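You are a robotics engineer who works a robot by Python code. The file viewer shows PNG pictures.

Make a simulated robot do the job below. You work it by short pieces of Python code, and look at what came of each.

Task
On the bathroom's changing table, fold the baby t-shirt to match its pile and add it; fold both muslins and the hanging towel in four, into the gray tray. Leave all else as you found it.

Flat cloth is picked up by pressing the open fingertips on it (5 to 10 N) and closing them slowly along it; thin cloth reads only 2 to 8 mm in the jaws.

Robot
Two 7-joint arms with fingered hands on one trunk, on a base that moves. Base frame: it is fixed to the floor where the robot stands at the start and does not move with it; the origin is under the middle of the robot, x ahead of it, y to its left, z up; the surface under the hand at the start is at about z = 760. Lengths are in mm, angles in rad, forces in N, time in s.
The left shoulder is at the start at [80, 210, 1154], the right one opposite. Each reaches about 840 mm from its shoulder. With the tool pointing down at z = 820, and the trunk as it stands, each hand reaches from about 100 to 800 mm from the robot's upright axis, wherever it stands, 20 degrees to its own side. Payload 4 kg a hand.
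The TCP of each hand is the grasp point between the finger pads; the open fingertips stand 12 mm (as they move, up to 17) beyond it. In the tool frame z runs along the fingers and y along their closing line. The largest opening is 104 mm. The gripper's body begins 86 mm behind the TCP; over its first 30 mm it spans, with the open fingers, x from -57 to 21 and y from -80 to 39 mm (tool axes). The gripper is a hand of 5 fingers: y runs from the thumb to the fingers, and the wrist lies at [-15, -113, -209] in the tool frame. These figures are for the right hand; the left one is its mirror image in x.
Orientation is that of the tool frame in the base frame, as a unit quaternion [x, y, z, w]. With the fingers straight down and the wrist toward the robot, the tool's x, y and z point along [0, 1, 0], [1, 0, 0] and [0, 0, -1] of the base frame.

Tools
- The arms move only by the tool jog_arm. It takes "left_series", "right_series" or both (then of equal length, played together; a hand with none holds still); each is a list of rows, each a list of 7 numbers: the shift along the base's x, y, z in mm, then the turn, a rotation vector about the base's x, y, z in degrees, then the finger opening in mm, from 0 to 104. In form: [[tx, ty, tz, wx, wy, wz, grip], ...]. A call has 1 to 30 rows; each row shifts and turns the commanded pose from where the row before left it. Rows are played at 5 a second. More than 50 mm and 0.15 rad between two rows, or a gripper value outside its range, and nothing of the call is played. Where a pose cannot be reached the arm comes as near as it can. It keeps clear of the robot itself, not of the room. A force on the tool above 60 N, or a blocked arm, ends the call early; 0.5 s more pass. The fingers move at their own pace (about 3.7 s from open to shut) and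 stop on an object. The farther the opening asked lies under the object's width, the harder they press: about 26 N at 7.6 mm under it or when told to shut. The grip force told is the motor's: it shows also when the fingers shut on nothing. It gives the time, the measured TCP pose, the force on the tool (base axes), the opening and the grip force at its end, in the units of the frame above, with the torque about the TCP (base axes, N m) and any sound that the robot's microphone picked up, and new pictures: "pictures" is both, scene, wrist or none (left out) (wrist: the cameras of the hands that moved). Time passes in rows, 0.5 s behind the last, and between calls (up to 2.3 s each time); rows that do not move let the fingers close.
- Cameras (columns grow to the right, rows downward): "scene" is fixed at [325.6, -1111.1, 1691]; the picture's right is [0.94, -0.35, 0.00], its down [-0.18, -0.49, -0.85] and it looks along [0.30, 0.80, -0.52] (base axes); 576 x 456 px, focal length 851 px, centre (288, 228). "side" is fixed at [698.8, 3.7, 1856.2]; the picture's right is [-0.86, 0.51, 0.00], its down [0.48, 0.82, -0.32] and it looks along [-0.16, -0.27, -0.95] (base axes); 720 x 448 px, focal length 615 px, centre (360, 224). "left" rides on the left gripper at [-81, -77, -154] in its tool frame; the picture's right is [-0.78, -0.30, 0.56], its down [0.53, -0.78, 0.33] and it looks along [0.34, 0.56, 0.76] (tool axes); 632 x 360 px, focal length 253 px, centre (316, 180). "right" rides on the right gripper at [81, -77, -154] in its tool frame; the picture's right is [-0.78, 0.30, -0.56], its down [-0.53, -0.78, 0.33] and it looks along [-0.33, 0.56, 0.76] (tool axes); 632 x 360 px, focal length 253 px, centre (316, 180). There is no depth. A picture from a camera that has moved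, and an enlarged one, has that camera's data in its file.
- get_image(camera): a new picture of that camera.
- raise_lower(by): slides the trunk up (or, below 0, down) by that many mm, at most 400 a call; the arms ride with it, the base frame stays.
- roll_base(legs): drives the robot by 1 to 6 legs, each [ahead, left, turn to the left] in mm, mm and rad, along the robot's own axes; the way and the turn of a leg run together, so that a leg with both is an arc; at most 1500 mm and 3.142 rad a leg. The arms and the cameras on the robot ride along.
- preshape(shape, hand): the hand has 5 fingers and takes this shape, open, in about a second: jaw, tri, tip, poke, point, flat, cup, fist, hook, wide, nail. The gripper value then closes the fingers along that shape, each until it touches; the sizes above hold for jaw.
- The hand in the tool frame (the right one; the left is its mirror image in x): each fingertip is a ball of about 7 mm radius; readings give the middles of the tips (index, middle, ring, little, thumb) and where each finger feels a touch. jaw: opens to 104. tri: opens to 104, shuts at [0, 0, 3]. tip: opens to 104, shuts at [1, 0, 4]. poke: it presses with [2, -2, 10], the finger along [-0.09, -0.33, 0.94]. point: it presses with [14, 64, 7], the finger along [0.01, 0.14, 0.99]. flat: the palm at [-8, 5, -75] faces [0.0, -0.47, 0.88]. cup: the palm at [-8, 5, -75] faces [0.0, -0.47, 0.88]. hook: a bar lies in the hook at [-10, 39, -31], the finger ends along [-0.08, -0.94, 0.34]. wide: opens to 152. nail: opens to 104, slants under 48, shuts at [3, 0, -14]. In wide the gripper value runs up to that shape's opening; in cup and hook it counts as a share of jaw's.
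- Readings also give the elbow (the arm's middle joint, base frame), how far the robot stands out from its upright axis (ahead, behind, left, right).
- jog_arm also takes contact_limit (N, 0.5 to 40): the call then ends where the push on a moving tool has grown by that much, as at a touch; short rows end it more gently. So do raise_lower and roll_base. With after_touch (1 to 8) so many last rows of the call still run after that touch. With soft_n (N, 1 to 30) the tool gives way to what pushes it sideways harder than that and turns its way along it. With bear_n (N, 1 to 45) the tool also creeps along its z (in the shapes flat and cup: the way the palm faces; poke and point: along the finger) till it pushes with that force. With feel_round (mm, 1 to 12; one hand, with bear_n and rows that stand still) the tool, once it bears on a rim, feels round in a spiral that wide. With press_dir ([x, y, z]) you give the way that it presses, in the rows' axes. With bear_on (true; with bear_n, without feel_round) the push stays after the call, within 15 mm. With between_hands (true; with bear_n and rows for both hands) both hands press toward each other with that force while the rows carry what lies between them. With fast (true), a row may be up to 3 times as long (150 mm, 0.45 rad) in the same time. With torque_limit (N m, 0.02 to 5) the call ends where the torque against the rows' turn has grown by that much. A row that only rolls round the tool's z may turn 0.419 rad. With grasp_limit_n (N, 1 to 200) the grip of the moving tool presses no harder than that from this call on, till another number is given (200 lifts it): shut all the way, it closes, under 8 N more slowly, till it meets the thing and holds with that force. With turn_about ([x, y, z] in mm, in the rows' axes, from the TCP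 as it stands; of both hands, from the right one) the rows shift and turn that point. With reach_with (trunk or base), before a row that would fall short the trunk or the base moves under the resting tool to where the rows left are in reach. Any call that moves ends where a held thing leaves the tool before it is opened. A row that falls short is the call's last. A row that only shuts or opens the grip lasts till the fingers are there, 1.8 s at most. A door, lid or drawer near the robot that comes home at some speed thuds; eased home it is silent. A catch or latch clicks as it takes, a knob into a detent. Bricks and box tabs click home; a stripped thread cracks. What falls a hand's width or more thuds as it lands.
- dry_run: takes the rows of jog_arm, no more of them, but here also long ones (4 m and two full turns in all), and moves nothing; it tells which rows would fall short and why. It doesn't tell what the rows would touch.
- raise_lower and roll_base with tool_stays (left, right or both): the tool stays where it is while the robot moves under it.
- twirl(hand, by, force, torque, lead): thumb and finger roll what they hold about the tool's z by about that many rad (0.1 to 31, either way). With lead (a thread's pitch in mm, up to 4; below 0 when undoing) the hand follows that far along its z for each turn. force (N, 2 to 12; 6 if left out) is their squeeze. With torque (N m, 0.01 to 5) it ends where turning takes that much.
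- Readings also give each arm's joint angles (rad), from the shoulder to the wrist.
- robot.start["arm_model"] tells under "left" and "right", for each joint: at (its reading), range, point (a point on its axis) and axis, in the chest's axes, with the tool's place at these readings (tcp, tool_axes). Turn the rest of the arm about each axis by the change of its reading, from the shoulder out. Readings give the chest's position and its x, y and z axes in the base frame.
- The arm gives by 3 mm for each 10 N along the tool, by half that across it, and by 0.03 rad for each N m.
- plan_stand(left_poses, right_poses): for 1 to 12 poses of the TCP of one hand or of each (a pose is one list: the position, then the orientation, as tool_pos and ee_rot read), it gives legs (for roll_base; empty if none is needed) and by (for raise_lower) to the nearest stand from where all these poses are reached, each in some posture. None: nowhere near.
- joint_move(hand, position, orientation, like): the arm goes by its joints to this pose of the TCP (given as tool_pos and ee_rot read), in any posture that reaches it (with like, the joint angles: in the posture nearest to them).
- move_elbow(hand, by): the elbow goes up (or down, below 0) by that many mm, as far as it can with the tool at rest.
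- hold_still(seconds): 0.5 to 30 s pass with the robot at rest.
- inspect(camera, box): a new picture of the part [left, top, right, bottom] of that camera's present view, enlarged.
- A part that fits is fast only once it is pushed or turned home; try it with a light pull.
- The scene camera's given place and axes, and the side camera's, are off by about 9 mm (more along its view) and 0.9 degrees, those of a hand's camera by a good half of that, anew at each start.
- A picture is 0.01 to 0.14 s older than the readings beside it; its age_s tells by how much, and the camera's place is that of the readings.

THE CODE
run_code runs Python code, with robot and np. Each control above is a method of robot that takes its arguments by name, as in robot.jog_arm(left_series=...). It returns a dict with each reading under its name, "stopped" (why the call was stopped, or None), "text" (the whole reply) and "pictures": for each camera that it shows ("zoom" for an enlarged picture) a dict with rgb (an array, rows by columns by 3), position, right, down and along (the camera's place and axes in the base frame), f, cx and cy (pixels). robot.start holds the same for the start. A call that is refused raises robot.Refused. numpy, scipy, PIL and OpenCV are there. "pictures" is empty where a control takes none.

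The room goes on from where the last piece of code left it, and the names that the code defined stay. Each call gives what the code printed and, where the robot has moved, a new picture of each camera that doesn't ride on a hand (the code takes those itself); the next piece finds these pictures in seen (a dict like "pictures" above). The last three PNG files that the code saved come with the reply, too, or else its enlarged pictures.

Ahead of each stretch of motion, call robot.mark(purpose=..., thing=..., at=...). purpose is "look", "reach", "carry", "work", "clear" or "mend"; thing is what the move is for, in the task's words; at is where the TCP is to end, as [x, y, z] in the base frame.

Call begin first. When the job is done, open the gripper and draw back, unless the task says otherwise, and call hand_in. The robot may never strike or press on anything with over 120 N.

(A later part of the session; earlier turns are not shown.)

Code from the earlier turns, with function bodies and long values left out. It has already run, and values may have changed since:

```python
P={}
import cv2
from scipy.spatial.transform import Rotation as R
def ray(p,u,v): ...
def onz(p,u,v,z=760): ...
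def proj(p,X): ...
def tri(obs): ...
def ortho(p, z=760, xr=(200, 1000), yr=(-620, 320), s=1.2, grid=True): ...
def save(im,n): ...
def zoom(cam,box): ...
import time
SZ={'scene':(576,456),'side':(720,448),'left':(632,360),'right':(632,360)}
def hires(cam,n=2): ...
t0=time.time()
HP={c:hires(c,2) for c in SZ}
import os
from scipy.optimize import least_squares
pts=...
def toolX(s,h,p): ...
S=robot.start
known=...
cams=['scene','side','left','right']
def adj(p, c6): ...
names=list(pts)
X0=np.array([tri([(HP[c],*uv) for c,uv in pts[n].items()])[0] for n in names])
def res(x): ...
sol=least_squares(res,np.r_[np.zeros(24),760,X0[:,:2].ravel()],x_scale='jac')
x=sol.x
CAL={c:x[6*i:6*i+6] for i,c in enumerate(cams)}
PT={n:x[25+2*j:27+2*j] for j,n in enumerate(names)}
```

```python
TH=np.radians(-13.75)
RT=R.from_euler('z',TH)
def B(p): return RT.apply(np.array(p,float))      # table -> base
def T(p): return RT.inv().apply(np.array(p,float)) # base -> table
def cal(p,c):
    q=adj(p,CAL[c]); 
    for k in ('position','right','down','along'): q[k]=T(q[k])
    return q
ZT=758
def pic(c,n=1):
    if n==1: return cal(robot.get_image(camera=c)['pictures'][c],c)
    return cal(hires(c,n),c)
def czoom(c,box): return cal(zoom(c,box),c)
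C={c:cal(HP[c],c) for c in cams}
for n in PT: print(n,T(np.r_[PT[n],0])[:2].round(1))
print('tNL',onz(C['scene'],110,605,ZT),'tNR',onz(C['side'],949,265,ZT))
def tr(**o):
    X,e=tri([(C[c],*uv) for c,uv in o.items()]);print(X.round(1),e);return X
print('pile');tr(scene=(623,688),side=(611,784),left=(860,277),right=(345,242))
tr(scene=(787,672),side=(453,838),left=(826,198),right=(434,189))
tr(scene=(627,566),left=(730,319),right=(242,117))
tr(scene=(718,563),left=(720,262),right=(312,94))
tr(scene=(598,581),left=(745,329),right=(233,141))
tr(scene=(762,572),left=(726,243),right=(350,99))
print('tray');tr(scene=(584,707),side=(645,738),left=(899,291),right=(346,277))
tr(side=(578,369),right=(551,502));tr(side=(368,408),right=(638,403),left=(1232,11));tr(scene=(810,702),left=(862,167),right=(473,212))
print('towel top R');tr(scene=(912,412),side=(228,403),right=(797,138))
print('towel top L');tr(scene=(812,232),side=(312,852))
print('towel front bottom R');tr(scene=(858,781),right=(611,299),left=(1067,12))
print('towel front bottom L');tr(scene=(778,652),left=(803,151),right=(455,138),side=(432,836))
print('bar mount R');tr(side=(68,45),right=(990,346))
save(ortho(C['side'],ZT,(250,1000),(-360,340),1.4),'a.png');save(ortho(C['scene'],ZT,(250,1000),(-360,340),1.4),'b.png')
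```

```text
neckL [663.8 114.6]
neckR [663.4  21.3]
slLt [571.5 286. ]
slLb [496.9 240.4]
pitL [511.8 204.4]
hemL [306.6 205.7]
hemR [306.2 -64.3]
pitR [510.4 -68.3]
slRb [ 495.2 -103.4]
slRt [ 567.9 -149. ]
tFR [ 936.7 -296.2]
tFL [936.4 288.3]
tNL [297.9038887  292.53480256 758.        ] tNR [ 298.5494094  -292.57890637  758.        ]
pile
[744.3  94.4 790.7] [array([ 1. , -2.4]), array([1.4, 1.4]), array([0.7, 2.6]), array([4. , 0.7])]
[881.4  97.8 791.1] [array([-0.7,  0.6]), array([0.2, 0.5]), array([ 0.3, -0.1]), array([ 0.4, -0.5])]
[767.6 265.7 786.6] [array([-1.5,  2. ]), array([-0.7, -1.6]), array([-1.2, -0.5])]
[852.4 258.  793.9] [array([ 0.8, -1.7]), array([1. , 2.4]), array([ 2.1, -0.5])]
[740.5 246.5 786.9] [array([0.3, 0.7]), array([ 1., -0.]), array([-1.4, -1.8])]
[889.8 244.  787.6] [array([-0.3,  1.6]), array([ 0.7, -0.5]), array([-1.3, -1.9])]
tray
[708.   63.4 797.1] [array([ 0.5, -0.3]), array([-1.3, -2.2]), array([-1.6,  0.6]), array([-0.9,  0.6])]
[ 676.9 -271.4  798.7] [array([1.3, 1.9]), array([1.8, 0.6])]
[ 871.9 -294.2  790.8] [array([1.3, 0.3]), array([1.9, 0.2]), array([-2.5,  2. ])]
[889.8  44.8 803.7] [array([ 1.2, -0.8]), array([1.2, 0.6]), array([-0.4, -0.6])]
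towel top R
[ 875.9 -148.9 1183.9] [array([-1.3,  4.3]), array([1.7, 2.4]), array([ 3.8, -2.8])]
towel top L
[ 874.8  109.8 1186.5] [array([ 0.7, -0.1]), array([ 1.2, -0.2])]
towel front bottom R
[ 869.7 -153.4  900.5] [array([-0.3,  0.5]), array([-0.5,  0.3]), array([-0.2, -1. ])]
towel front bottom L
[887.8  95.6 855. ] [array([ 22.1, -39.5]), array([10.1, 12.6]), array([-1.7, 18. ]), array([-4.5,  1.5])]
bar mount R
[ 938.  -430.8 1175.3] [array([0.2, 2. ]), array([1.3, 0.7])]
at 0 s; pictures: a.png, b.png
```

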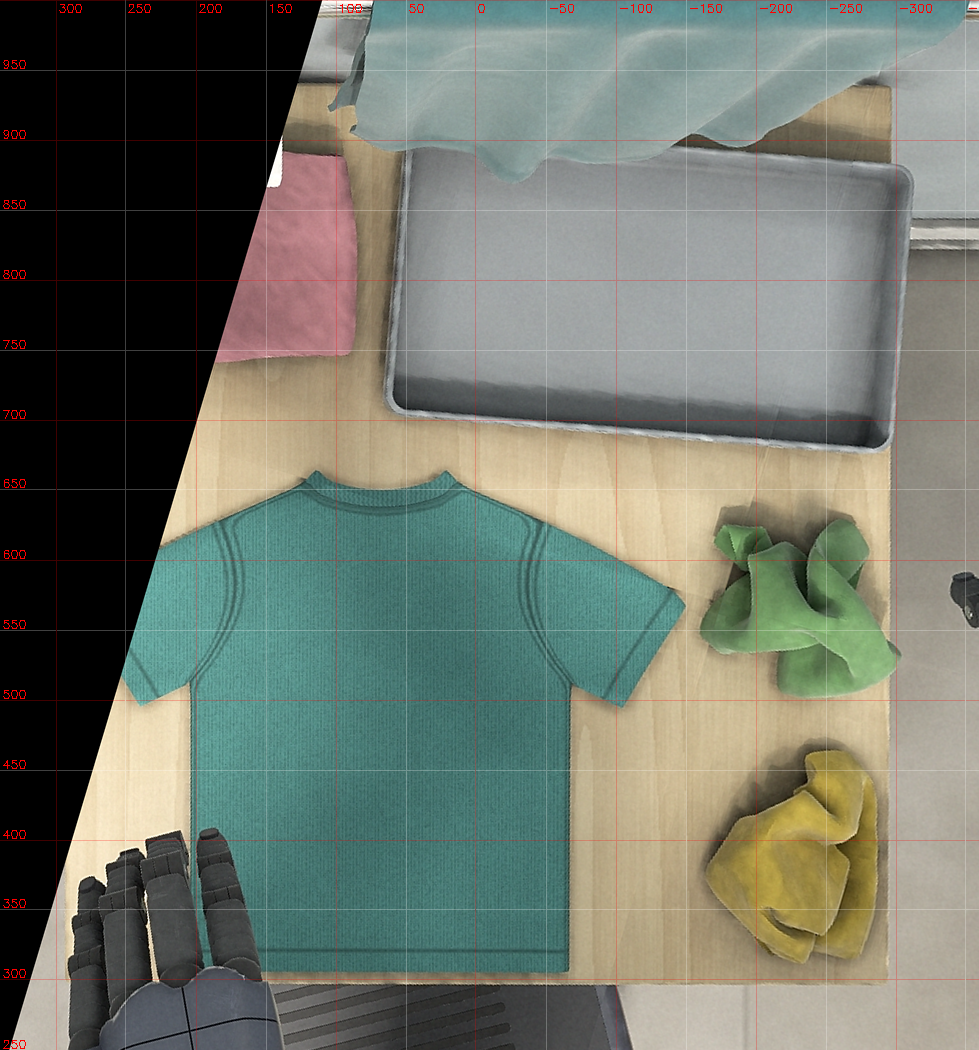

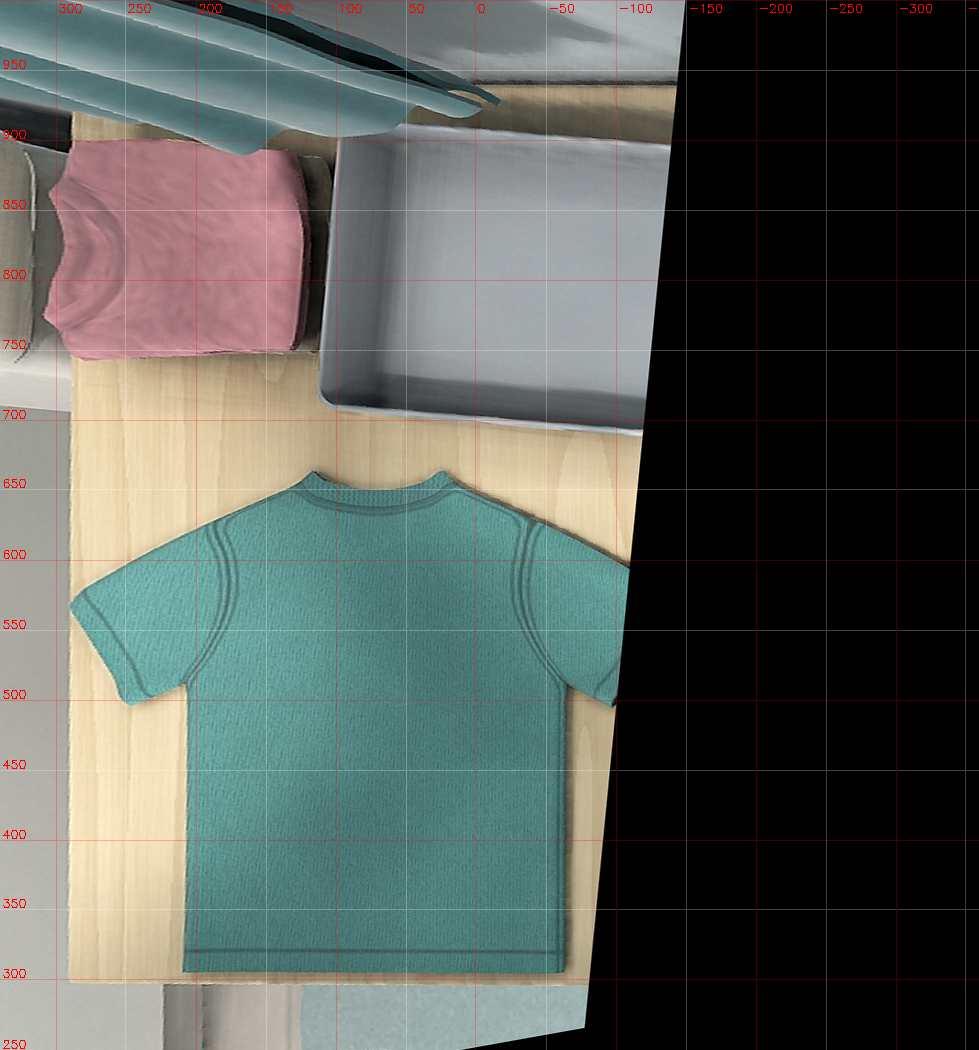

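```python
R0=R.from_matrix(np.array([[0,1,0],[1,0,0],[0,0,-1]]).T)
def ori(yaw=0,tilt=0,roll=0):
    # table-frame orientation. yaw: direction of thumb->fingers; tilt>0: fingers point toward the finger side (wrist low)
    return R.from_euler('z',yaw,degrees=True)*R.from_euler('y',-tilt,degrees=True)*R.from_euler('x',roll,degrees=True)*R0
ST=dict(robot.start)
def upd(r):
    for k,v in r.items():
        if k not in('pictures','text'): ST[k]=v
    return r
def cur(h): return T(ST[h+'_tool_pos']), RT.inv()*R.from_quat(ST[h+'_ee_rot'])
AM=robot.start['arm_model']
def fk(h,q):
    m=AM[h];Rm=np.eye(3);t=np.zeros(3);P_=[];A_=[]
    for i in range(7):
        p=np.array(m['point'][i]);a=np.array(m['axis'][i]);a=a/np.linalg.norm(a)
        P_.append(Rm@p+t);A_.append(Rm@a)
        Ri=R.from_rotvec(a*(q[i]-m['at'][i])).as_matrix()
        t=Rm@(p-Ri@p)+t;Rm=Rm@Ri
    return Rm@np.array(m['tcp'])+t,Rm@np.array(m['tool_axes']).T,np.array(P_),np.array(A_)
def ik(h,pos,rot,q0,chest=None,head=0,it=150):
    # pos, rot in table frame
    chest=np.array(ST['chest position'] if chest is None else chest,float)
    Rh=R.from_euler('z',-head)
    p=Rh.apply(B(pos)-chest);Rt=(Rh*RT*rot).as_matrix()
    rg=np.array(AM[h]['range']);mid=rg.mean(1);half=(rg[:,1]-rg[:,0])/2
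    q=np.array(q0,float)
    for k in range(it):
        x,Rm,P_,A_=fk(h,q)
        e=np.r_[(p-x)/300,R.from_matrix(Rt@Rm.T).as_rotvec()]
        J=np.vstack([np.cross(A_,x-P_).T/300,A_.T])
        Ji=J.T@np.linalg.inv(J@J.T+1e-3*np.eye(6))
        g=-((q-mid)/half)**5*0.3 if k<it-20 else np.zeros(7)
        dq=Ji@e+(np.eye(7)-Ji@J)@g
        dq*=min(1,0.25/max(np.abs(dq).max(),1e-9))
        q=np.clip(q+dq,rg[:,0],rg[:,1])
    x,Rm,P_,A_=fk(h,q)
    err=np.linalg.norm(p-x)+300*np.linalg.norm(R.from_matrix(Rt@Rm.T).as_rotvec())
    marg=np.minimum(q-rg[:,0],rg[:,1]-q)
    return q,err,marg.min(),T(Rh.inv().apply(P_)+chest)
QN={'right':[0.6,1.2,-0.8,1.8,1.2,-1.2,0.5],'left':[-0.6,1.2,0.8,1.8,-1.2,-1.2,-0.5]}
for h,pos,yaws in [('left',(565,275,770),(-30,-60,-90)),('left',(565,5,770),(-30,-60,-90)),('right',(318,195,770),(30,60,90)),('right',(318,80,770),(30,60,90)),
   ('right',(565,-140,770),(30,60,90)),('right',(565,130,770),(30,60,90)),('left',(318,-58,770),(-30,-60,-90)),('left',(318,58,770),(-30,-60,-90))]:
    for y in yaws:
        q,e,m,PP=ik(h,pos,ori(y),ST[h+'_joint angles'])
        print(h,pos,y,q.round(2),round(e,1),round(m,2),PP[3].round(0),PP[5].round(0))
print(cur('left')[0],cur('right')[0])
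```

```text
left (565, 275, 770) -30 [-0.47  0.87  1.05  1.08 -0.13 -1.36 -1.22] 0.0 0.65 [242. 155. 954.] [474. 345. 979.]
left (565, 275, 770) -60 [-0.25  1.02  0.97  0.73 -0.14 -1.54 -1.66] 0.0 0.46 [277. 205. 987.] [521. 381. 979.]
left (565, 275, 770) -90 [ 0.07  1.29  0.91  0.03 -0.3  -1.48 -1.97] 54.9 0.0 [ 304.  295. 1059.] [575. 408. 995.]
left (565, 5, 770) -30 [-0.93  0.79  0.74  1.03 -0.2  -1.09 -0.52] 0.0 0.92 [177.  84. 933.] [474.  75. 979.]
left (565, 5, 770) -60 [-0.79  0.95  0.87  0.81 -0.08 -1.27 -1.18] 0.0 0.74 [222.  87. 969.] [521. 111. 979.]
left (565, 5, 770) -90 [-0.54  1.17  0.84  0.28 -0.11 -1.36 -1.63] 0.0 0.25 [ 283.  130. 1025.] [580. 118. 979.]
right (318, 195, 770) 30 [-0.14  0.43 -1.14  1.68 -0.15 -1.52  1.02] 0.0 0.49 [ 245. -158.  879.] [227. 125. 979.]
right (318, 195, 770) 60 [ 0.16  0.44 -1.28  1.74  0.18 -1.25  0.42] 0.0 0.76 [ 252. -194.  881.] [274.  89. 979.]
right (318, 195, 770) 90 [ 0.25  0.59 -1.32  1.64  0.71 -1.14 -0.2 ] 0.0 0.87 [ 291. -206.  903.] [333.  82. 979.]
right (318, 80, 770) 30 [ 0.74  0.54 -1.98  2.04 -0.07 -1.48  1.1 ] 0.0 0.53 [ 262. -278.  902.] [227.  10. 979.]
right (318, 80, 770) 60 [ 0.9   0.7  -2.01  2.04  0.31 -1.11  0.55] 0.0 0.52 [ 275. -323.  932.] [274. -26. 979.]
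right (318, 80, 770) 90 [ 0.96  0.57 -1.77  1.93  0.81 -1.16 -0.39] 0.0 0.64 [ 240. -309.  905.] [333. -33. 979.]
right (565, -140, 770) 30 [ 1.01  0.43 -0.93  1.6   0.55 -1.24 -0.31] 0.0 0.77 [ 199. -277.  878.] [ 474. -210.  979.]
right (565, -140, 770) 60 [ 1.09  0.73 -1.17  1.39  1.12 -1.23 -0.8 ] 0.0 0.77 [ 242. -343.  926.] [ 521. -246.  979.]
right (565, -140, 770) 90 [ 0.96  0.96 -1.27  1.1   1.53 -1.35 -1.35] 0.0 0.65 [ 299. -359.  979.] [ 580. -253.  979.]
right (565, 130, 770) 30 [ 0.25  0.8  -1.15  1.27  0.37 -1.1   0.6 ] 0.0 0.91 [ 338. -205.  941.] [474.  60. 979.]
right (565, 130, 770) 60 [ 0.31  0.85 -1.11  1.16  0.85 -0.98 -0.18] 0.0 1.03 [ 346. -218.  950.] [521.  24. 979.]
right (565, 130, 770) 90 [ 0.21  0.96 -1.01  0.88  1.28 -1.13 -0.96] 0.0 0.85 [ 368. -196.  974.] [580.  17. 979.]
left (318, -58, 770) -30 [-0.78  0.13 -0.3   1.81 -0.16 -1.32  0.32] 0.0 0.69 [ 48. 218. 854.] [227.  12. 979.]
left (318, -58, 770) -60 [-0.73  0.16 -0.15  1.77  0.27 -1.33 -0.39] 0.0 0.67 [ 55. 212. 855.] [274.  48. 979.]
left (318, -58, 770) -90 [-0.49  0.32 -0.32  1.6   0.63 -1.51 -0.91] 0.0 0.49 [103. 211. 863.] [333.  56. 979.]
left (318, 58, 770) -30 [-1.67  1.41  2.27  2.03 -0.31 -1.02 -1.72] 0.0 0.2 [  54.  -74. 1119.] [227. 128. 979.]
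left (318, 58, 770) -60 [-1.55  1.21  2.07  1.93 -0.41 -1.49 -1.96] 0.0 0.32 [  84.  -56. 1056.] [274. 164. 979.]
left (318, 58, 770) -90 [-0.28  0.18 -0.14  1.74  0.67 -1.74 -1.21] 0.0 0.26 [ 64. 224. 856.] [333. 171. 979.]
[ 453.93190366  174.08204054 1221.        ] [ 559.66962172 -167.5768317  1190.5       ]
at 0 s; pictures: none, as the robot has not moved
```

```python
from scipy.interpolate import PchipInterpolator, CubicSpline
from scipy.spatial.transform import RotationSpline, Slerp
GR={'left':104.,'right':104.}
def sample(h,wps,N,ease=True,start=None):
    # wps: list of (t in 0..1, pos, rot or None, grip or None)
    p0,r0=cur(h) if start is None else start
    ts=[0];ps=[p0];rs=[r0];gs=[GR[h]]
    for t,p,r,g in wps:
        ts.append(t);ps.append(np.array(p,float) if p is not None else ps[-1]);rs.append(r if r is not None else rs[-1]);gs.append(g if g is not None else gs[-1])
    s=np.arange(N+1)/N
    if ease: s=0.5*s+0.5*(1-np.cos(np.pi*s))/2
    ps=np.array(ps)
    pos=PchipInterpolator(ts,ps)(s) if len(ts)>2 else ps[0]+np.outer(s,ps[1]-ps[0])
    rot=Slerp(ts,R.concatenate(rs))(np.clip(s,0,1))
    return pos,rot,np.interp(s,ts,gs)
def torows(pos,rot,g):
    rows=[]
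    for i in range(1,len(pos)):
        d=B(pos[i]-pos[i-1]);w=B((rot[i]*rot[i-1].inv()).as_rotvec(degrees=True))
        rows.append([float(a) for a in (*d,*w,np.clip(g[i],0,104))])
    return rows
def plan(left=None,right=None,N=None,vmax=42,wmax=7.8,ease=True,start={}):
    W={h:w for h,w in(('left',left),('right',right)) if w is not None}
    for n in range(N or 2,121):
        rows={h:torows(*sample(h,w,n,ease,start.get(h))) for h,w in W.items()}
        if all(np.linalg.norm(np.array(r)[:,:3],axis=1).max()<=vmax and np.linalg.norm(np.array(r)[:,3:6],axis=1).max()<=wmax for r in rows.values()): return rows
    raise Exception('too long')
def status(r=None):
    if r is not None:
        if r['stopped']: print('STOPPED',r['stopped'])
        keys=set(robot.start)
        ex=[l for l in r['text'].split('\n') if l.split(':')[0] not in keys]
        if ex: print('  '+'\n  '.join(ex))
    for h in('left','right'):
        p,o=cur(h);M=o.as_matrix()
        print(h,p.round(1),'y',M[:,1].round(2),'z',M[:,2].round(2),'F',T(ST[h+'_force']).round(1),'w',ST[h+'_gripper_width'],'gf',ST[h+'_gripper_force'],'q',np.round(ST[h+'_joint angles'],2),'elb',T(ST[h+'_elbow']).round(0))
def run(rows,quiet=False,**kw):
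    n=len(next(iter(rows.values())))
    k=int(np.ceil(n/30));m=int(np.ceil(n/k))
    for i in range(0,n,m):
        r=upd(robot.jog_arm(**{h+'_series':v[i:i+m] for h,v in rows.items()},**kw))
        for h,v in rows.items(): GR[h]=v[i:i+m][-1][6]
        if r['stopped']: break
    if not quiet: status(r)
    return r
def dry(rows):
    n=len(next(iter(rows.values())))
    if n>30:
        k=int(np.ceil(n/30));nr={}
        for h,v in rows.items():
            nr[h]=[]
            for i in range(0,n,k):
                c=np.array(v[i:i+k]);q=R.identity()
                for w in c[:,3:6]: q=R.from_rotvec(w,degrees=True)*q
                nr[h].append([*c[:,:3].sum(0),*q.as_rotvec(degrees=True),c[-1,6]])
        rows=nr
    r=robot.dry_run(**{h+'_series':v for h,v in rows.items()});print(n,'rows:',r['text']);return r
def mark(purpose,thing,at): robot.mark(purpose=purpose,thing=thing,at=[float(a) for a in B(at)])
rows=plan(left=[(0.6,(350,190,930),ori(-60),45),(1,(326,180,800),ori(-90),30)],right=[(0.7,(558,190,900),ori(70),45),(1,(558,248,800),ori(90),32)])
dry(rows)
for h,pos,y in [('left',(326,180,770),-90),('left',(326,180,770),-75),('left',(326,180,770),-60),('right',(558,248,770),90)]:
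    for q0 in (ST[h+'_joint angles'],QN[h],[-0.28,0.18,-0.14,1.74,0.67,-1.74,-1.21]):
        q,e,m,PP=ik(h,pos,ori(y),q0);print(h,y,q.round(2),round(e,1),round(m,2),PP[3].round(0),PP[5].round(0))
```

```text
21 rows: every row is in reach
left fingertips at the last pose, as now bent (base frame): [[339.0, 44.0, 798.0], [355.0, 39.0, 797.0], [371.0, 34.0, 801.0], [386.0, 33.0, 820.0], [372.0, 156.0, 798.0]]
right fingertips at the last pose, as now bent (base frame): [[608.0, 167.0, 798.0], [625.0, 164.0, 797.0], [641.0, 160.0, 801.0], [655.0, 155.0, 820.0], [586.0, 52.0, 799.0]]
left -90 [-0.96  1.18  1.91  1.7  -0.84 -1.89 -2.67] 0.0 0.11 [ 226.   24. 1047.] [341. 293. 979.]
left -90 [ 1.01  0.71 -1.53  1.7   1.31 -1.46 -1.19] 0.0 0.55 [ 70. 413. 925.] [341. 293. 979.]
left -90 [ 1.01  0.86 -1.66  1.7   1.44 -1.31 -1.16] 0.0 0.7 [ 82. 446. 960.] [341. 294. 979.]
left -75 [-0.12  0.13  0.14  1.81  0.66 -1.86 -1.35] 0.0 0.15 [ 47. 222. 854.] [311. 293. 979.]
left -75 [ 0.1   0.13 -0.11  1.81  0.69 -1.84 -1.32] 0.0 0.17 [ 45. 231. 854.] [311. 293. 979.]
left -75 [ 1.07  0.32 -1.27  1.81  0.93 -1.65 -1.14] 0.0 0.36 [ 33. 312. 867.] [311. 294. 979.]
left -60 [-0.67  0.03  0.69  1.91  0.6  -1.71 -1.15] 0.0 0.29 [ 19. 213. 854.] [282. 286. 979.]
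left -60 [-0.61  0.03  0.63  1.91  0.61 -1.71 -1.15] 0.0 0.3 [ 19. 214. 854.] [282. 286. 979.]
left -60 [ 0.08  0.03 -0.08  1.91  0.62 -1.7  -1.13] 0.0 0.31 [ 17. 221. 854.] [282. 286. 979.]
right 90 [-0.22  1.09 -0.76  0.45  1.2  -1.02 -0.99] 0.0 0.42 [ 367.  -83. 1004.] [573. 135. 979.]
right 90 [-0.22  1.09 -0.75  0.45  1.19 -1.02 -0.99] 0.0 0.42 [ 366.  -82. 1003.] [573. 135. 979.]
right 90 [-0.33  1.04 -0.24  0.45  0.76 -1.11 -1.06] 0.0 0.42 [340. -55. 986.] [573. 135. 979.]
at 0 s; pictures: scene, side
```

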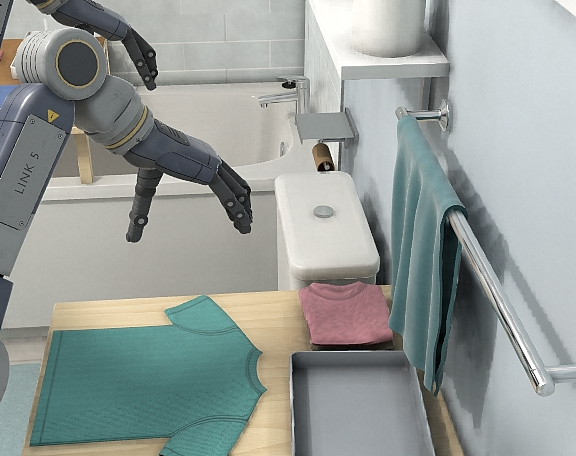

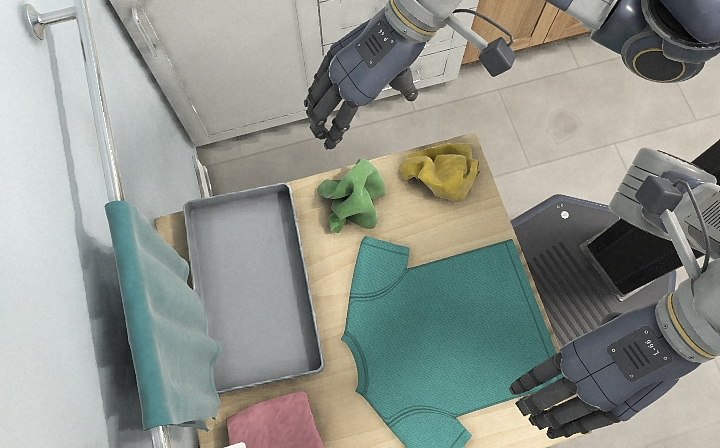

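```python
rows=plan(left=[(0.6,(345,190,930),ori(-35),45),(1,(326,185,795),ori(-45),30)],right=[(0.7,(556,190,900),ori(60),45),(1,(559.5,254,795),ori(75),32)])
dry(rows)
mark('reach','baby t-shirt (left sleeve and hem corner)',(559.5,254,770))
r=run(rows)
print(ST['left_fingertips'],ST['right_fingertips'],ST['chest position'])
def tips(h):
    p,o=cur(h);return p+o.apply(np.array(ST[h+'_fingertips']))
def handzoom(h,half=70,pt=(0,0,10)):
    p=pic(h);t,o=cur(h);u,v=proj(p,t+o.apply(pt));w=half*632/360
    u=np.clip(u,w,632-w);v=np.clip(v,half,360-half)
    return czoom(h,[float(u-w),float(v-half),float(u+w),float(v+half)])
def draw(p,X,col=(255,0,0),im=None):
    im=np.ascontiguousarray(p['rgb'].copy()) if im is None else im
    for uv in np.atleast_2d(proj(p,X)): cv2.circle(im,(int(uv[0]),int(uv[1])),3,col,1)
    return im
L=handzoom('left');Rr=handzoom('right')
def dn(X,z): X=X.copy();X[:,2]=z;return X
a=draw(L,tips('left'));a=draw(L,dn(tips('left'),762),(255,255,0),a);a=draw(L,[306.6,205.7,761],(0,0,255),a)
b=draw(Rr,tips('right'));b=draw(Rr,dn(tips('right'),762),(255,255,0),b);b=draw(Rr,[571.5,286,761],(0,0,255),b)
save(np.vstack([a,b]),'a.png')
```

```text
20 rows: every row is in reach
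left fingertips at the last pose, as now bent (base frame): [[384.0, 51.0, 793.0], [399.0, 59.0, 792.0], [414.0, 67.0, 796.0], [426.0, 77.0, 815.0], [329.0, 154.0, 793.0]]
right fingertips at the last pose, as now bent (base frame): [[625.0, 169.0, 793.0], [640.0, 161.0, 792.0], [655.0, 153.0, 796.0], [667.0, 144.0, 815.0], [574.0, 63.0, 794.0]]
  left joints allow a turn about the tool's z of: [1.222, -0.698]
  right joints allow a turn about the tool's z of: [1.396, -0.524]
left [325.1 186.2 795.5] y [ 0.71 -0.7  -0.  ] z [-0. -0. -1.] F [-1.5 -0.1  1.3] w 28.7 gf 0.0 q [-1.12  1.26  2.06  2.06 -0.5  -1.67 -2.14] elb [ 196.  -12. 1071.]
right [558.6 254.8 796.2] y [0.26 0.97 0.  ] z [ 0.  0. -1.] F [-1.2  0.5  0.2] w 33.0 gf 0.1 q [-0.07  1.16 -1.25  0.74  1.31 -0.85 -0.41] elb [ 393. -121. 1029.]
[[-5.9, 21.8, 5.4], [10.2, 21.8, 3.6], [27.8, 22.7, -0.4], [43.3, 25.5, -11.5], [-0.3, -23.4, 3.0]] [[5.2, 23.2, 4.1], [-10.7, 23.0, 3.8], [-26.8, 23.6, -0.2], [-42.3, 26.2, -11.6], [0.1, -24.6, 3.3]] [3.3, -0.2, 1154.2]
at 5 s; pictures: scene, side, a.png
```

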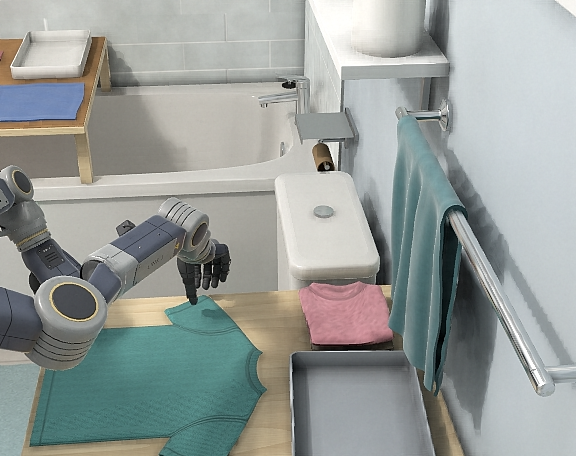

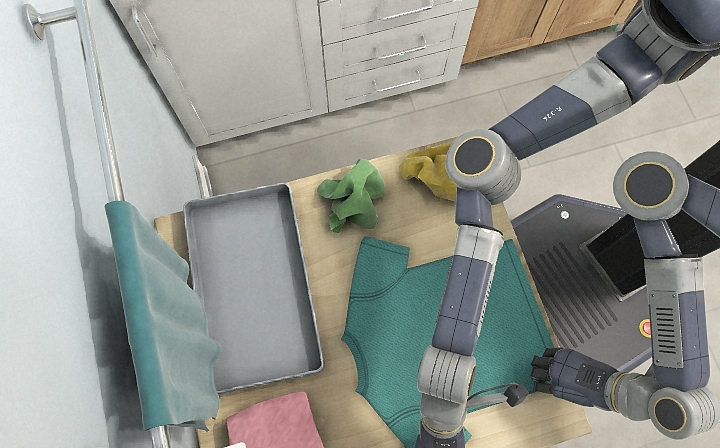

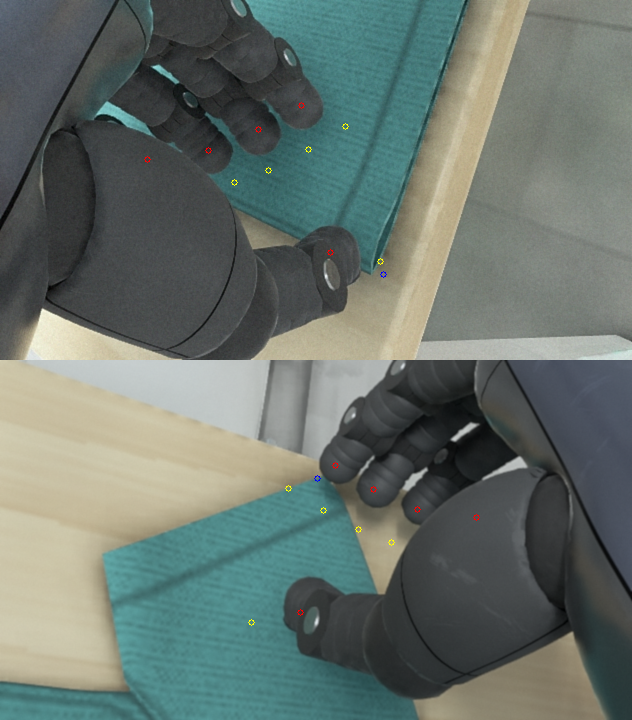

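```python
rows=plan(left=[(1,(328,182,778),ori(-45),30)],right=[(1,(557,251,778),ori(75),32)],N=3)
run(rows)
def still(n,hs,g=None): return {h:[[0,0,0,0,0,0,float(GR[h] if g is None else g)]]*n for h in hs}
r=run(still(5,['left','right']),bear_n=6)
print(r['text'])
L=handzoom('left');Rr=handzoom('right')
save(np.vstack([L['rgb'],Rr['rgb']]),'a.png')
```

```text
left joints allow a turn about the tool's z of: [1.222, -0.698]
  right joints allow a turn about the tool's z of: [1.396, -0.524]
left [327.9 181.3 777.7] y [ 0.7  -0.71  0.  ] z [ 0. -0. -1.] F [-0.8 -1.   0.4] w 28.7 gf 0.0 q [-1.13  1.24  2.11  2.01 -0.46 -1.62 -2.17] elb [ 196.  -11. 1068.]
right [557.  251.1 777.9] y [0.26 0.96 0.  ] z [ 0.  0. -1.] F [-1.3  0.4 -0.2] w 33.0 gf 0.0 q [-0.06  1.14 -1.29  0.72  1.33 -0.81 -0.43] elb [ 392. -123. 1024.]
  left_mean force: [-0.55, -0.55, 2.81]
  right_mean force: [-0.88, 0.54, 3.48]
  left joints allow a turn about the tool's z of: [1.222, -0.873]
  right joints allow a turn about the tool's z of: [1.396, -0.349]
left [327.6 181.5 773.3] y [ 0.7  -0.71  0.01] z [ 0.01 -0.   -1.  ] F [-0.6 -0.7  4.8] w 31.1 gf 0.1 q [-1.12  1.23  2.12  2.   -0.45 -1.61 -2.17] elb [ 196.  -10. 1065.]
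right [557.2 251.6 773.4] y [0.26 0.96 0.01] z [-0.    0.01 -1.  ] F [-0.7 -0.2  6.7] w 29.4 gf 0.1 q [-0.08  1.13 -1.27  0.69  1.35 -0.8  -0.46] elb [ 390. -120. 1022.]
t: 7.7
left_tool_pos: [361.3, 98.4, 773.3]
left_ee_rot: [0.964, 0.267, 0.002, 0.003]
left_force: [-0.7, -0.5, 4.8]
left_mean force: [-0.55, -0.55, 2.81]
left_torque: [0.16, -0.09, 0.05]
left_gripper_width: 31.1
left_gripper_force: 0.1
left_shape: jaw
left_fingertips: [[-6.1, 21.6, 4.0], [10.2, 21.8, 3.6], [27.8, 22.7, -0.4], [43.3, 25.5, -11.5], [-0.3, -23.4, 3.0]]
left_joint angles: [-1.124, 1.232, 2.121, 2.002, -0.452, -1.614, -2.175]
left_elbow: [188.0, -56.0, 1065.0]
right_tool_pos: [601.0, 112.0, 773.4]
right_ee_rot: [0.25, 0.968, 0.003, -0.001]
right_force: [-0.7, 0.0, 6.7]
right_mean force: [-0.88, 0.54, 3.48]
right_torque: [0.1, 0.05, -0.23]
right_gripper_width: 29.4
right_gripper_force: 0.1
right_shape: jaw
right_fingertips: [[6.3, 22.7, 3.7], [-10.7, 23.0, 3.8], [-26.8, 23.6, -0.2], [-42.3, 26.2, -11.6], [0.1, -24.6, 3.3]]
right_joint angles: [-0.075, 1.131, -1.274, 0.689, 1.346, -0.805, -0.457]
right_elbow: [350.0, -209.0, 1022.0]
left joints allow a turn about the tool's z of: [1.222, -0.873]
right joints allow a turn about the tool's z of: [1.396, -0.349]
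trunk travel left (down, up): [-529.0, 311.0]
robot x, y, heading: [-2.1, -0.2, 0.005]
stands out: [670.0, 270.0, 300.0, 280.0]
chest position: [1.9, -0.7, 1154.4]
chest axes: [[1.0, 0.0, -0.0016], [0.0, 1.0, 0.0006], [0.0016, -0.0006, 1.0]]
at 8 s; pictures: scene, side, a.png
```

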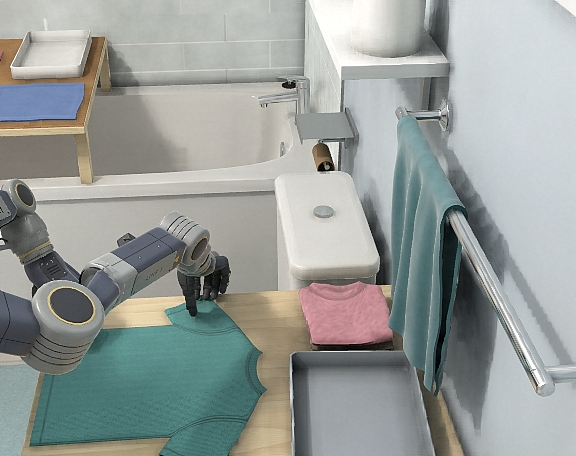

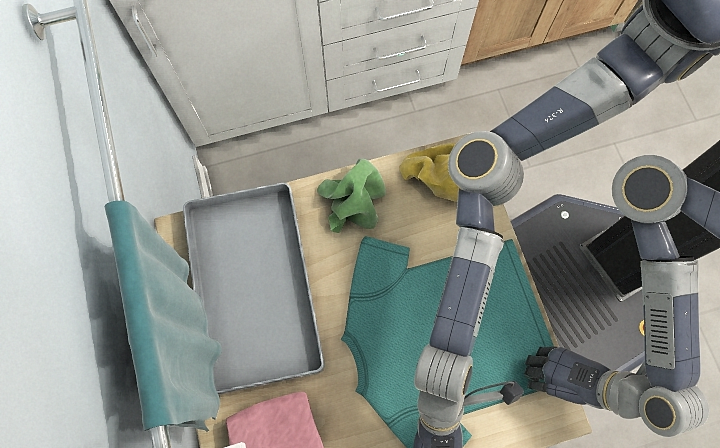

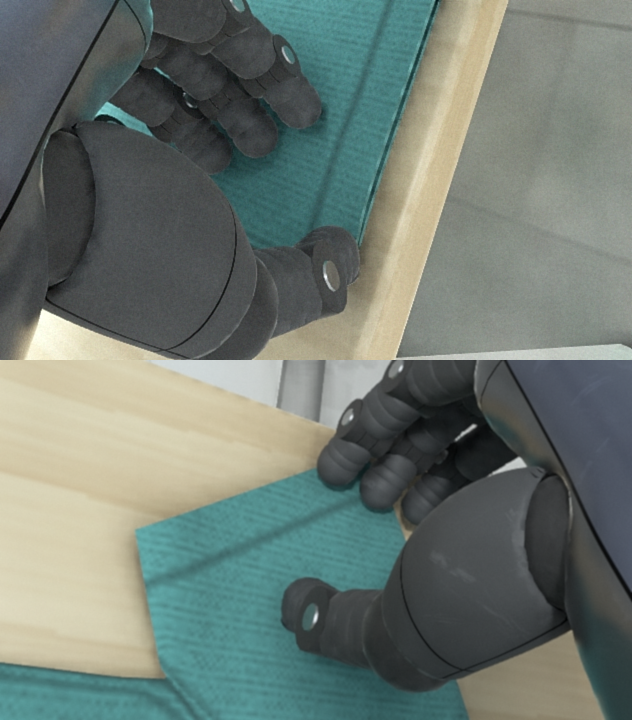

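```python
def closing(spec,n=8,extra=3):
    # spec: hand -> shift along tool y (mm) while closing
    rows={}
    for h,d in spec.items():
        y=cur(h)[1].apply([0,1,0]);y[2]=0;y/=np.linalg.norm(y);st=B(y*d/n)
        rows[h]=[[*map(float,st),0,0,0,float(GR[h]*(1-(i+1)/n))] for i in range(n)]+[[0,0,0,0,0,0,0]]*extra
    return rows
def both(n='a.png',half=70):
    L=handzoom('left',half);Rr=handzoom('right',half);save(np.vstack([L['rgb'],Rr['rgb']]),n);return L,Rr
mark('work','baby t-shirt (pinch left side)',(553,237,773))
r=run(closing({'left':13,'right':-14}),bear_n=7)
print(ST['left_fingertips'],ST['right_fingertips'])
L,Rr=both()
```

```text
STOPPED stopped in row 11 (right hand): the held thing left the tool; the commanded pose is now the measured one
  left_mean force: [-3.13, 0.89, 8.24]
  right_mean force: [1.98, 1.34, 7.86]
  left joints allow a turn about the tool's z of: [1.396, -0.698]
  right joints allow a turn about the tool's z of: [1.571, -0.524]
  stopped in row 11 (right hand): the held thing left the tool; the commanded pose is now the measured one
left [336.1 172.2 773.4] y [ 0.7  -0.71  0.01] z [ 0. -0. -1.] F [-1.8 -1.1  3.5] w 5.7 gf 26.2 q [-1.15  1.25  2.11  1.98 -0.46 -1.58 -2.14] elb [ 192.  -14. 1069.]
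right [553.2 239.6 774.1] y [0.26 0.97 0.01] z [-0.    0.01 -1.  ] F [ 0.4 -0.4  4.2] w 0.0 gf 0.0 q [-0.02  1.11 -1.29  0.77  1.32 -0.82 -0.43] elb [ 391. -136. 1016.]
[[-5.7, 11.8, 4.4], [11.7, 9.6, 4.1], [26.6, 5.4, 0.0], [43.2, 7.0, -12.0], [-2.3, -2.5, 0.3]] [[6.9, 6.7, 4.2], [-10.7, 4.8, 4.6], [-26.6, 0.9, -0.3], [-42.3, 2.4, -11.8], [0.1, 0.3, 2.1]]
at 11 s; pictures: scene, side, a.png
```

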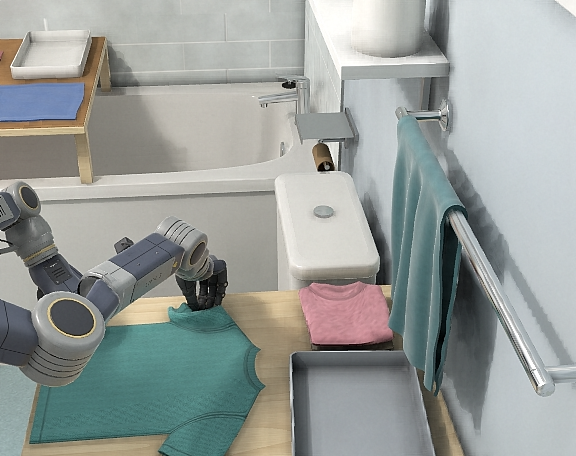

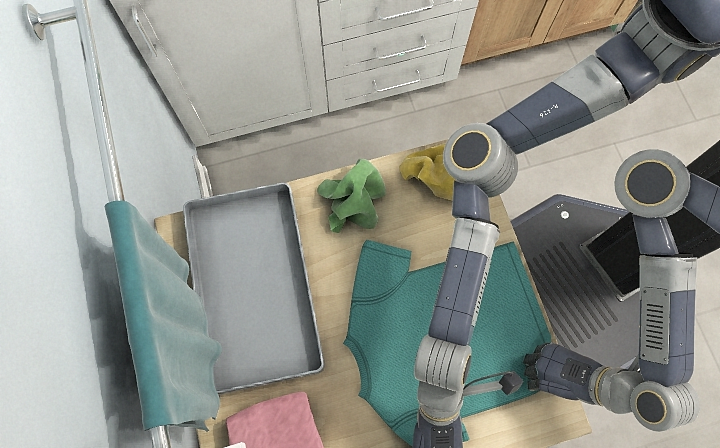

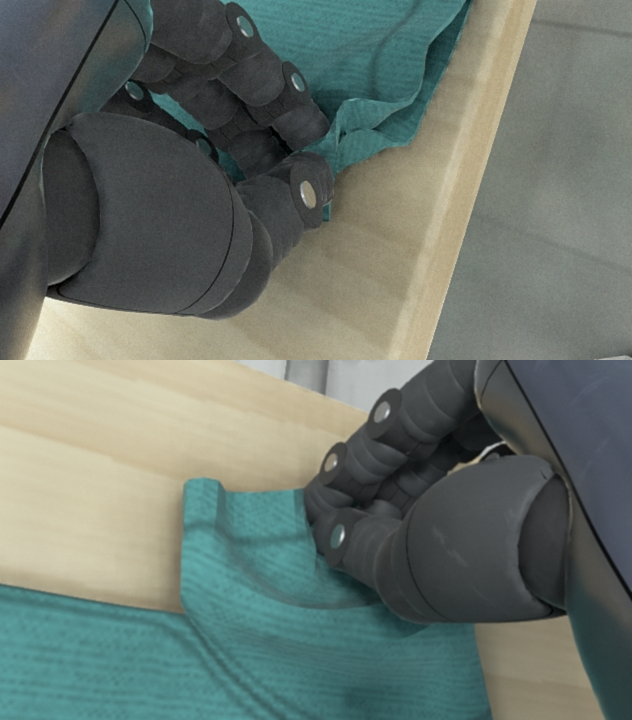

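```python
print(r['text'])
def zoomat(c,X,half):
    W,H=SZ[c];p=pic(c);u,v=proj(p,X);w=half*W/H
    u=np.clip(u,w,W-w);v=np.clip(v,half,H-half)
    return czoom(c,[float(u-w),float(v-half),float(u+w),float(v+half)])
save(handzoom('right',35)['rgb'],'a.png');save(zoomat('scene',cur('right')[0],40)['rgb'],'b.png');save(zoomat('left',cur('right')[0],35)['rgb'],'c.png')
```

```text
t: 10.7
left_tool_pos: [367.4, 87.4, 773.4]
left_ee_rot: [0.964, 0.267, 0.001, 0.003]
left_force: [-2.0, -0.6, 3.5]
left_mean force: [-3.13, 0.89, 8.24]
left_torque: [0.12, -0.34, 0.21]
left_gripper_width: 5.7
left_gripper_force: 26.2
left_shape: jaw
left_fingertips: [[-5.7, 11.8, 4.4], [11.7, 9.6, 4.1], [26.6, 5.4, 0.0], [43.2, 7.0, -12.0], [-2.3, -2.5, 0.3]]
left_joint angles: [-1.147, 1.248, 2.112, 1.983, -0.459, -1.58, -2.143]
left_elbow: [183.0, -59.0, 1069.0]
right_tool_pos: [594.3, 101.2, 774.1]
right_ee_rot: [0.249, 0.969, 0.005, -0.002]
right_force: [0.3, -0.5, 4.2]
right_mean force: [1.98, 1.34, 7.86]
right_torque: [0.23, 0.1, 0.05]
right_gripper_width: 0.0
right_gripper_force: 0.0
right_shape: jaw
right_fingertips: [[6.9, 6.7, 4.2], [-10.7, 4.8, 4.6], [-26.6, 0.9, -0.3], [-42.3, 2.4, -11.8], [0.1, 0.3, 2.1]]
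right_joint angles: [-0.016, 1.112, -1.286, 0.773, 1.316, -0.815, -0.428]
right_elbow: [347.0, -225.0, 1016.0]
left joints allow a turn about the tool's z of: [1.396, -0.698]
right joints allow a turn about the tool's z of: [1.571, -0.524]
trunk travel left (down, up): [-529.0, 311.0]
robot x, y, heading: [-2.1, -0.2, 0.005]
stands out: [660.0, 270.0, 300.0, 300.0]
chest position: [2.3, -0.6, 1154.2]
chest axes: [[1.0, -0.0001, -0.0019], [0.0001, 1.0, 0.0005], [0.0019, -0.0005, 1.0]]
stopped in row 11 (right hand): the held thing left the tool; the commanded pose is now the measured one
at 11 s; pictures: a.png, b.png, c.png
```

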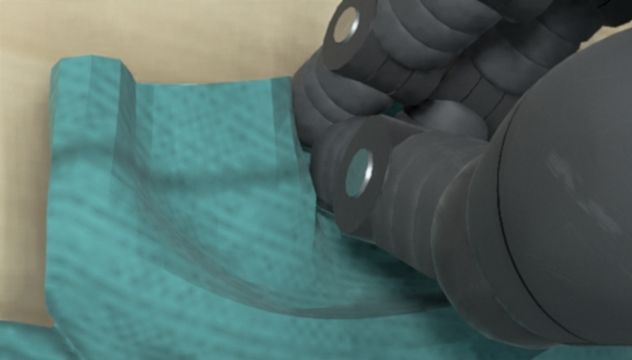

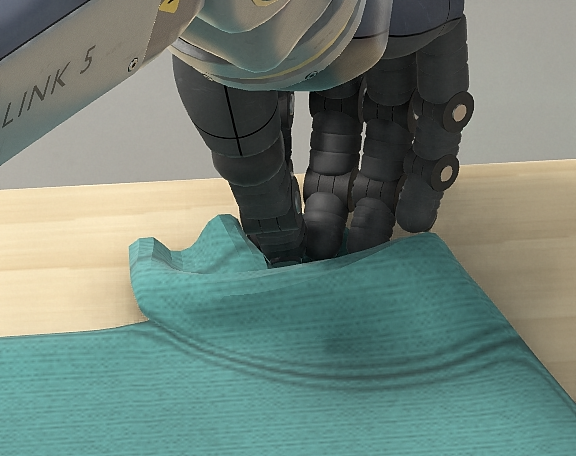

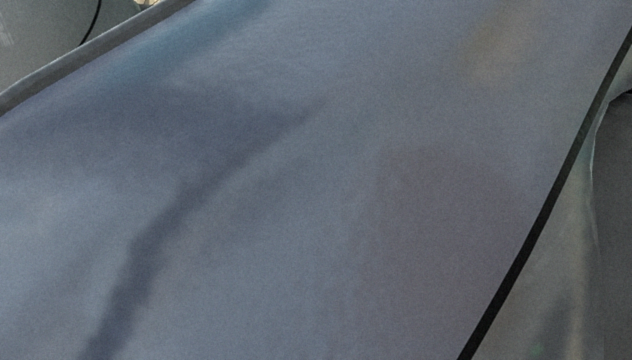

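```python
mark('mend','baby t-shirt (regrip left sleeve)',(553,238,800))
GR['left']=0;GR['right']=0
r=run(plan(right=[(0.45,(553,239,796),ori(75,2),6),(1,(552,236,800),ori(75,3),42)],N=8))
save(handzoom('right',70)['rgb'],'a.png');save(zoomat('scene',cur('right')[0],60)['rgb'],'b.png')
save(ortho(pic('right',2),763,(440,680),(100,320),3),'c.png')
print(tips('right').round(1))
```

```text
right joints allow a turn about the tool's z of: [1.745, -0.698]
left [336.1 172.3 773.4] y [ 0.7  -0.71  0.01] z [ 0. -0. -1.] F [-2.2 -1.6  3.4] w 5.9 gf 26.3 q [-1.15  1.25  2.11  1.98 -0.46 -1.58 -2.14] elb [ 192.  -14. 1069.]
right [552.2 235.4 798.4] y [0.26 0.96 0.05] z [ 0.01  0.05 -1.  ] F [-0.7  1.2 -0.8] w 39.5 gf 0.0 q [ 0.05  1.11 -1.28  0.89  1.28 -0.83 -0.38] elb [ 393. -154. 1017.]
[[553.6 263.8 795.6]
 [570.3 259.4 796.3]
 [586.3 256.6 800.3]
 [600.8 252.  812.4]
 [545.  208.3 794.1]]
at 13 s; pictures: scene, side, a.png, b.png, c.png
```

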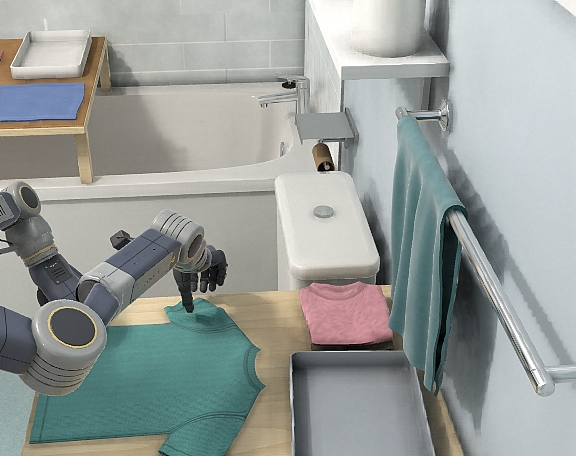

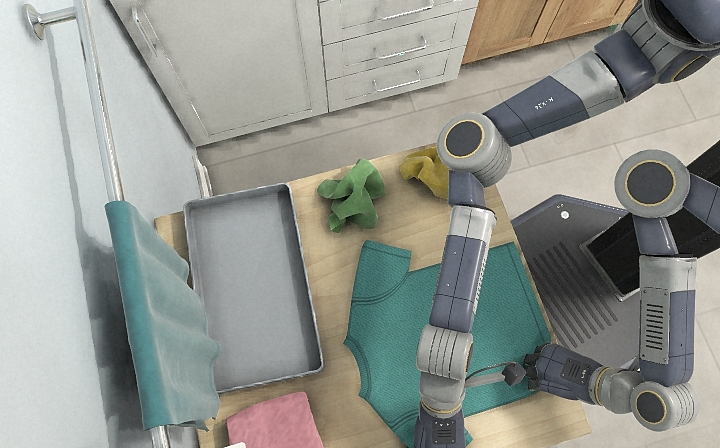

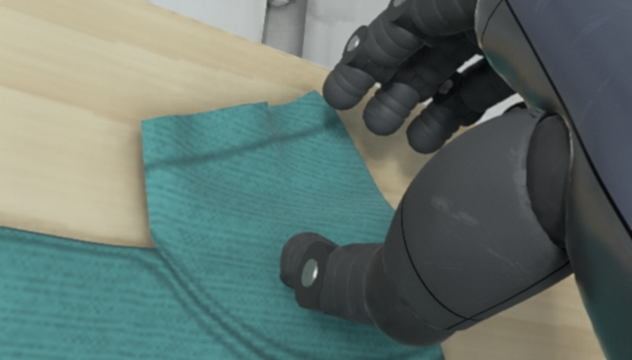

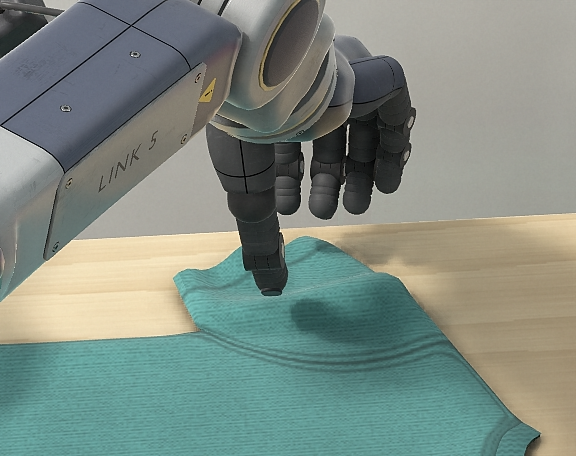

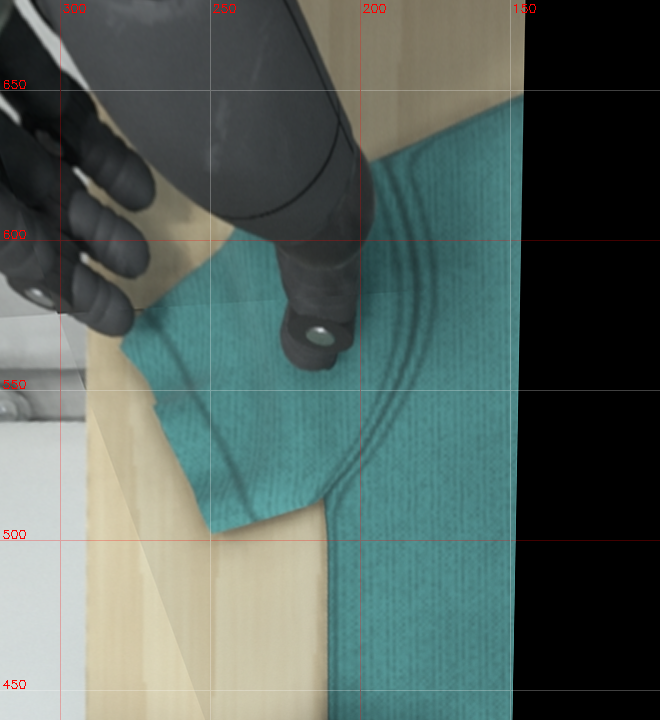

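```python
run(plan(right=[(1,(553,236,776.5),ori(75,3),42)],N=3),quiet=True)
rows=closing({'right':-16},n=9)
rows['right']=still(3,['right'])['right']+rows['right']
r=run(rows,bear_n=8)
print(ST['right_fingertips'])
save(handzoom('right',50)['rgb'],'a.png');save(zoomat('scene',cur('right')[0],60)['rgb'],'b.png')
```

```text
left_mean force: [-1.92, -0.78, 3.31]
  right_mean force: [0.83, 1.7, 8.13]
  right joints allow a turn about the tool's z of: [1.745, -0.698]
left [336.1 172.3 773.3] y [ 0.7  -0.71  0.01] z [ 0. -0. -1.] F [-2.2 -1.4  4.1] w 5.9 gf 26.3 q [-1.15  1.25  2.11  1.98 -0.46 -1.58 -2.14] elb [ 192.  -14. 1069.]
right [549.6 221.6 770.4] y [0.26 0.96 0.06] z [ 0.02  0.05 -1.  ] F [0.4 1.8 6. ] w 2.1 gf 26.3 q [ 0.09  1.04 -1.29  0.91  1.25 -0.78 -0.42] elb [ 384. -165.  999.]
[[8.8, 2.1, 0.8], [-10.7, 5.8, 1.7], [-27.9, 4.4, 1.5], [-42.6, 6.7, -12.1], [-0.5, 10.0, -5.3]]
at 18 s; pictures: scene, side, a.png, b.png
```

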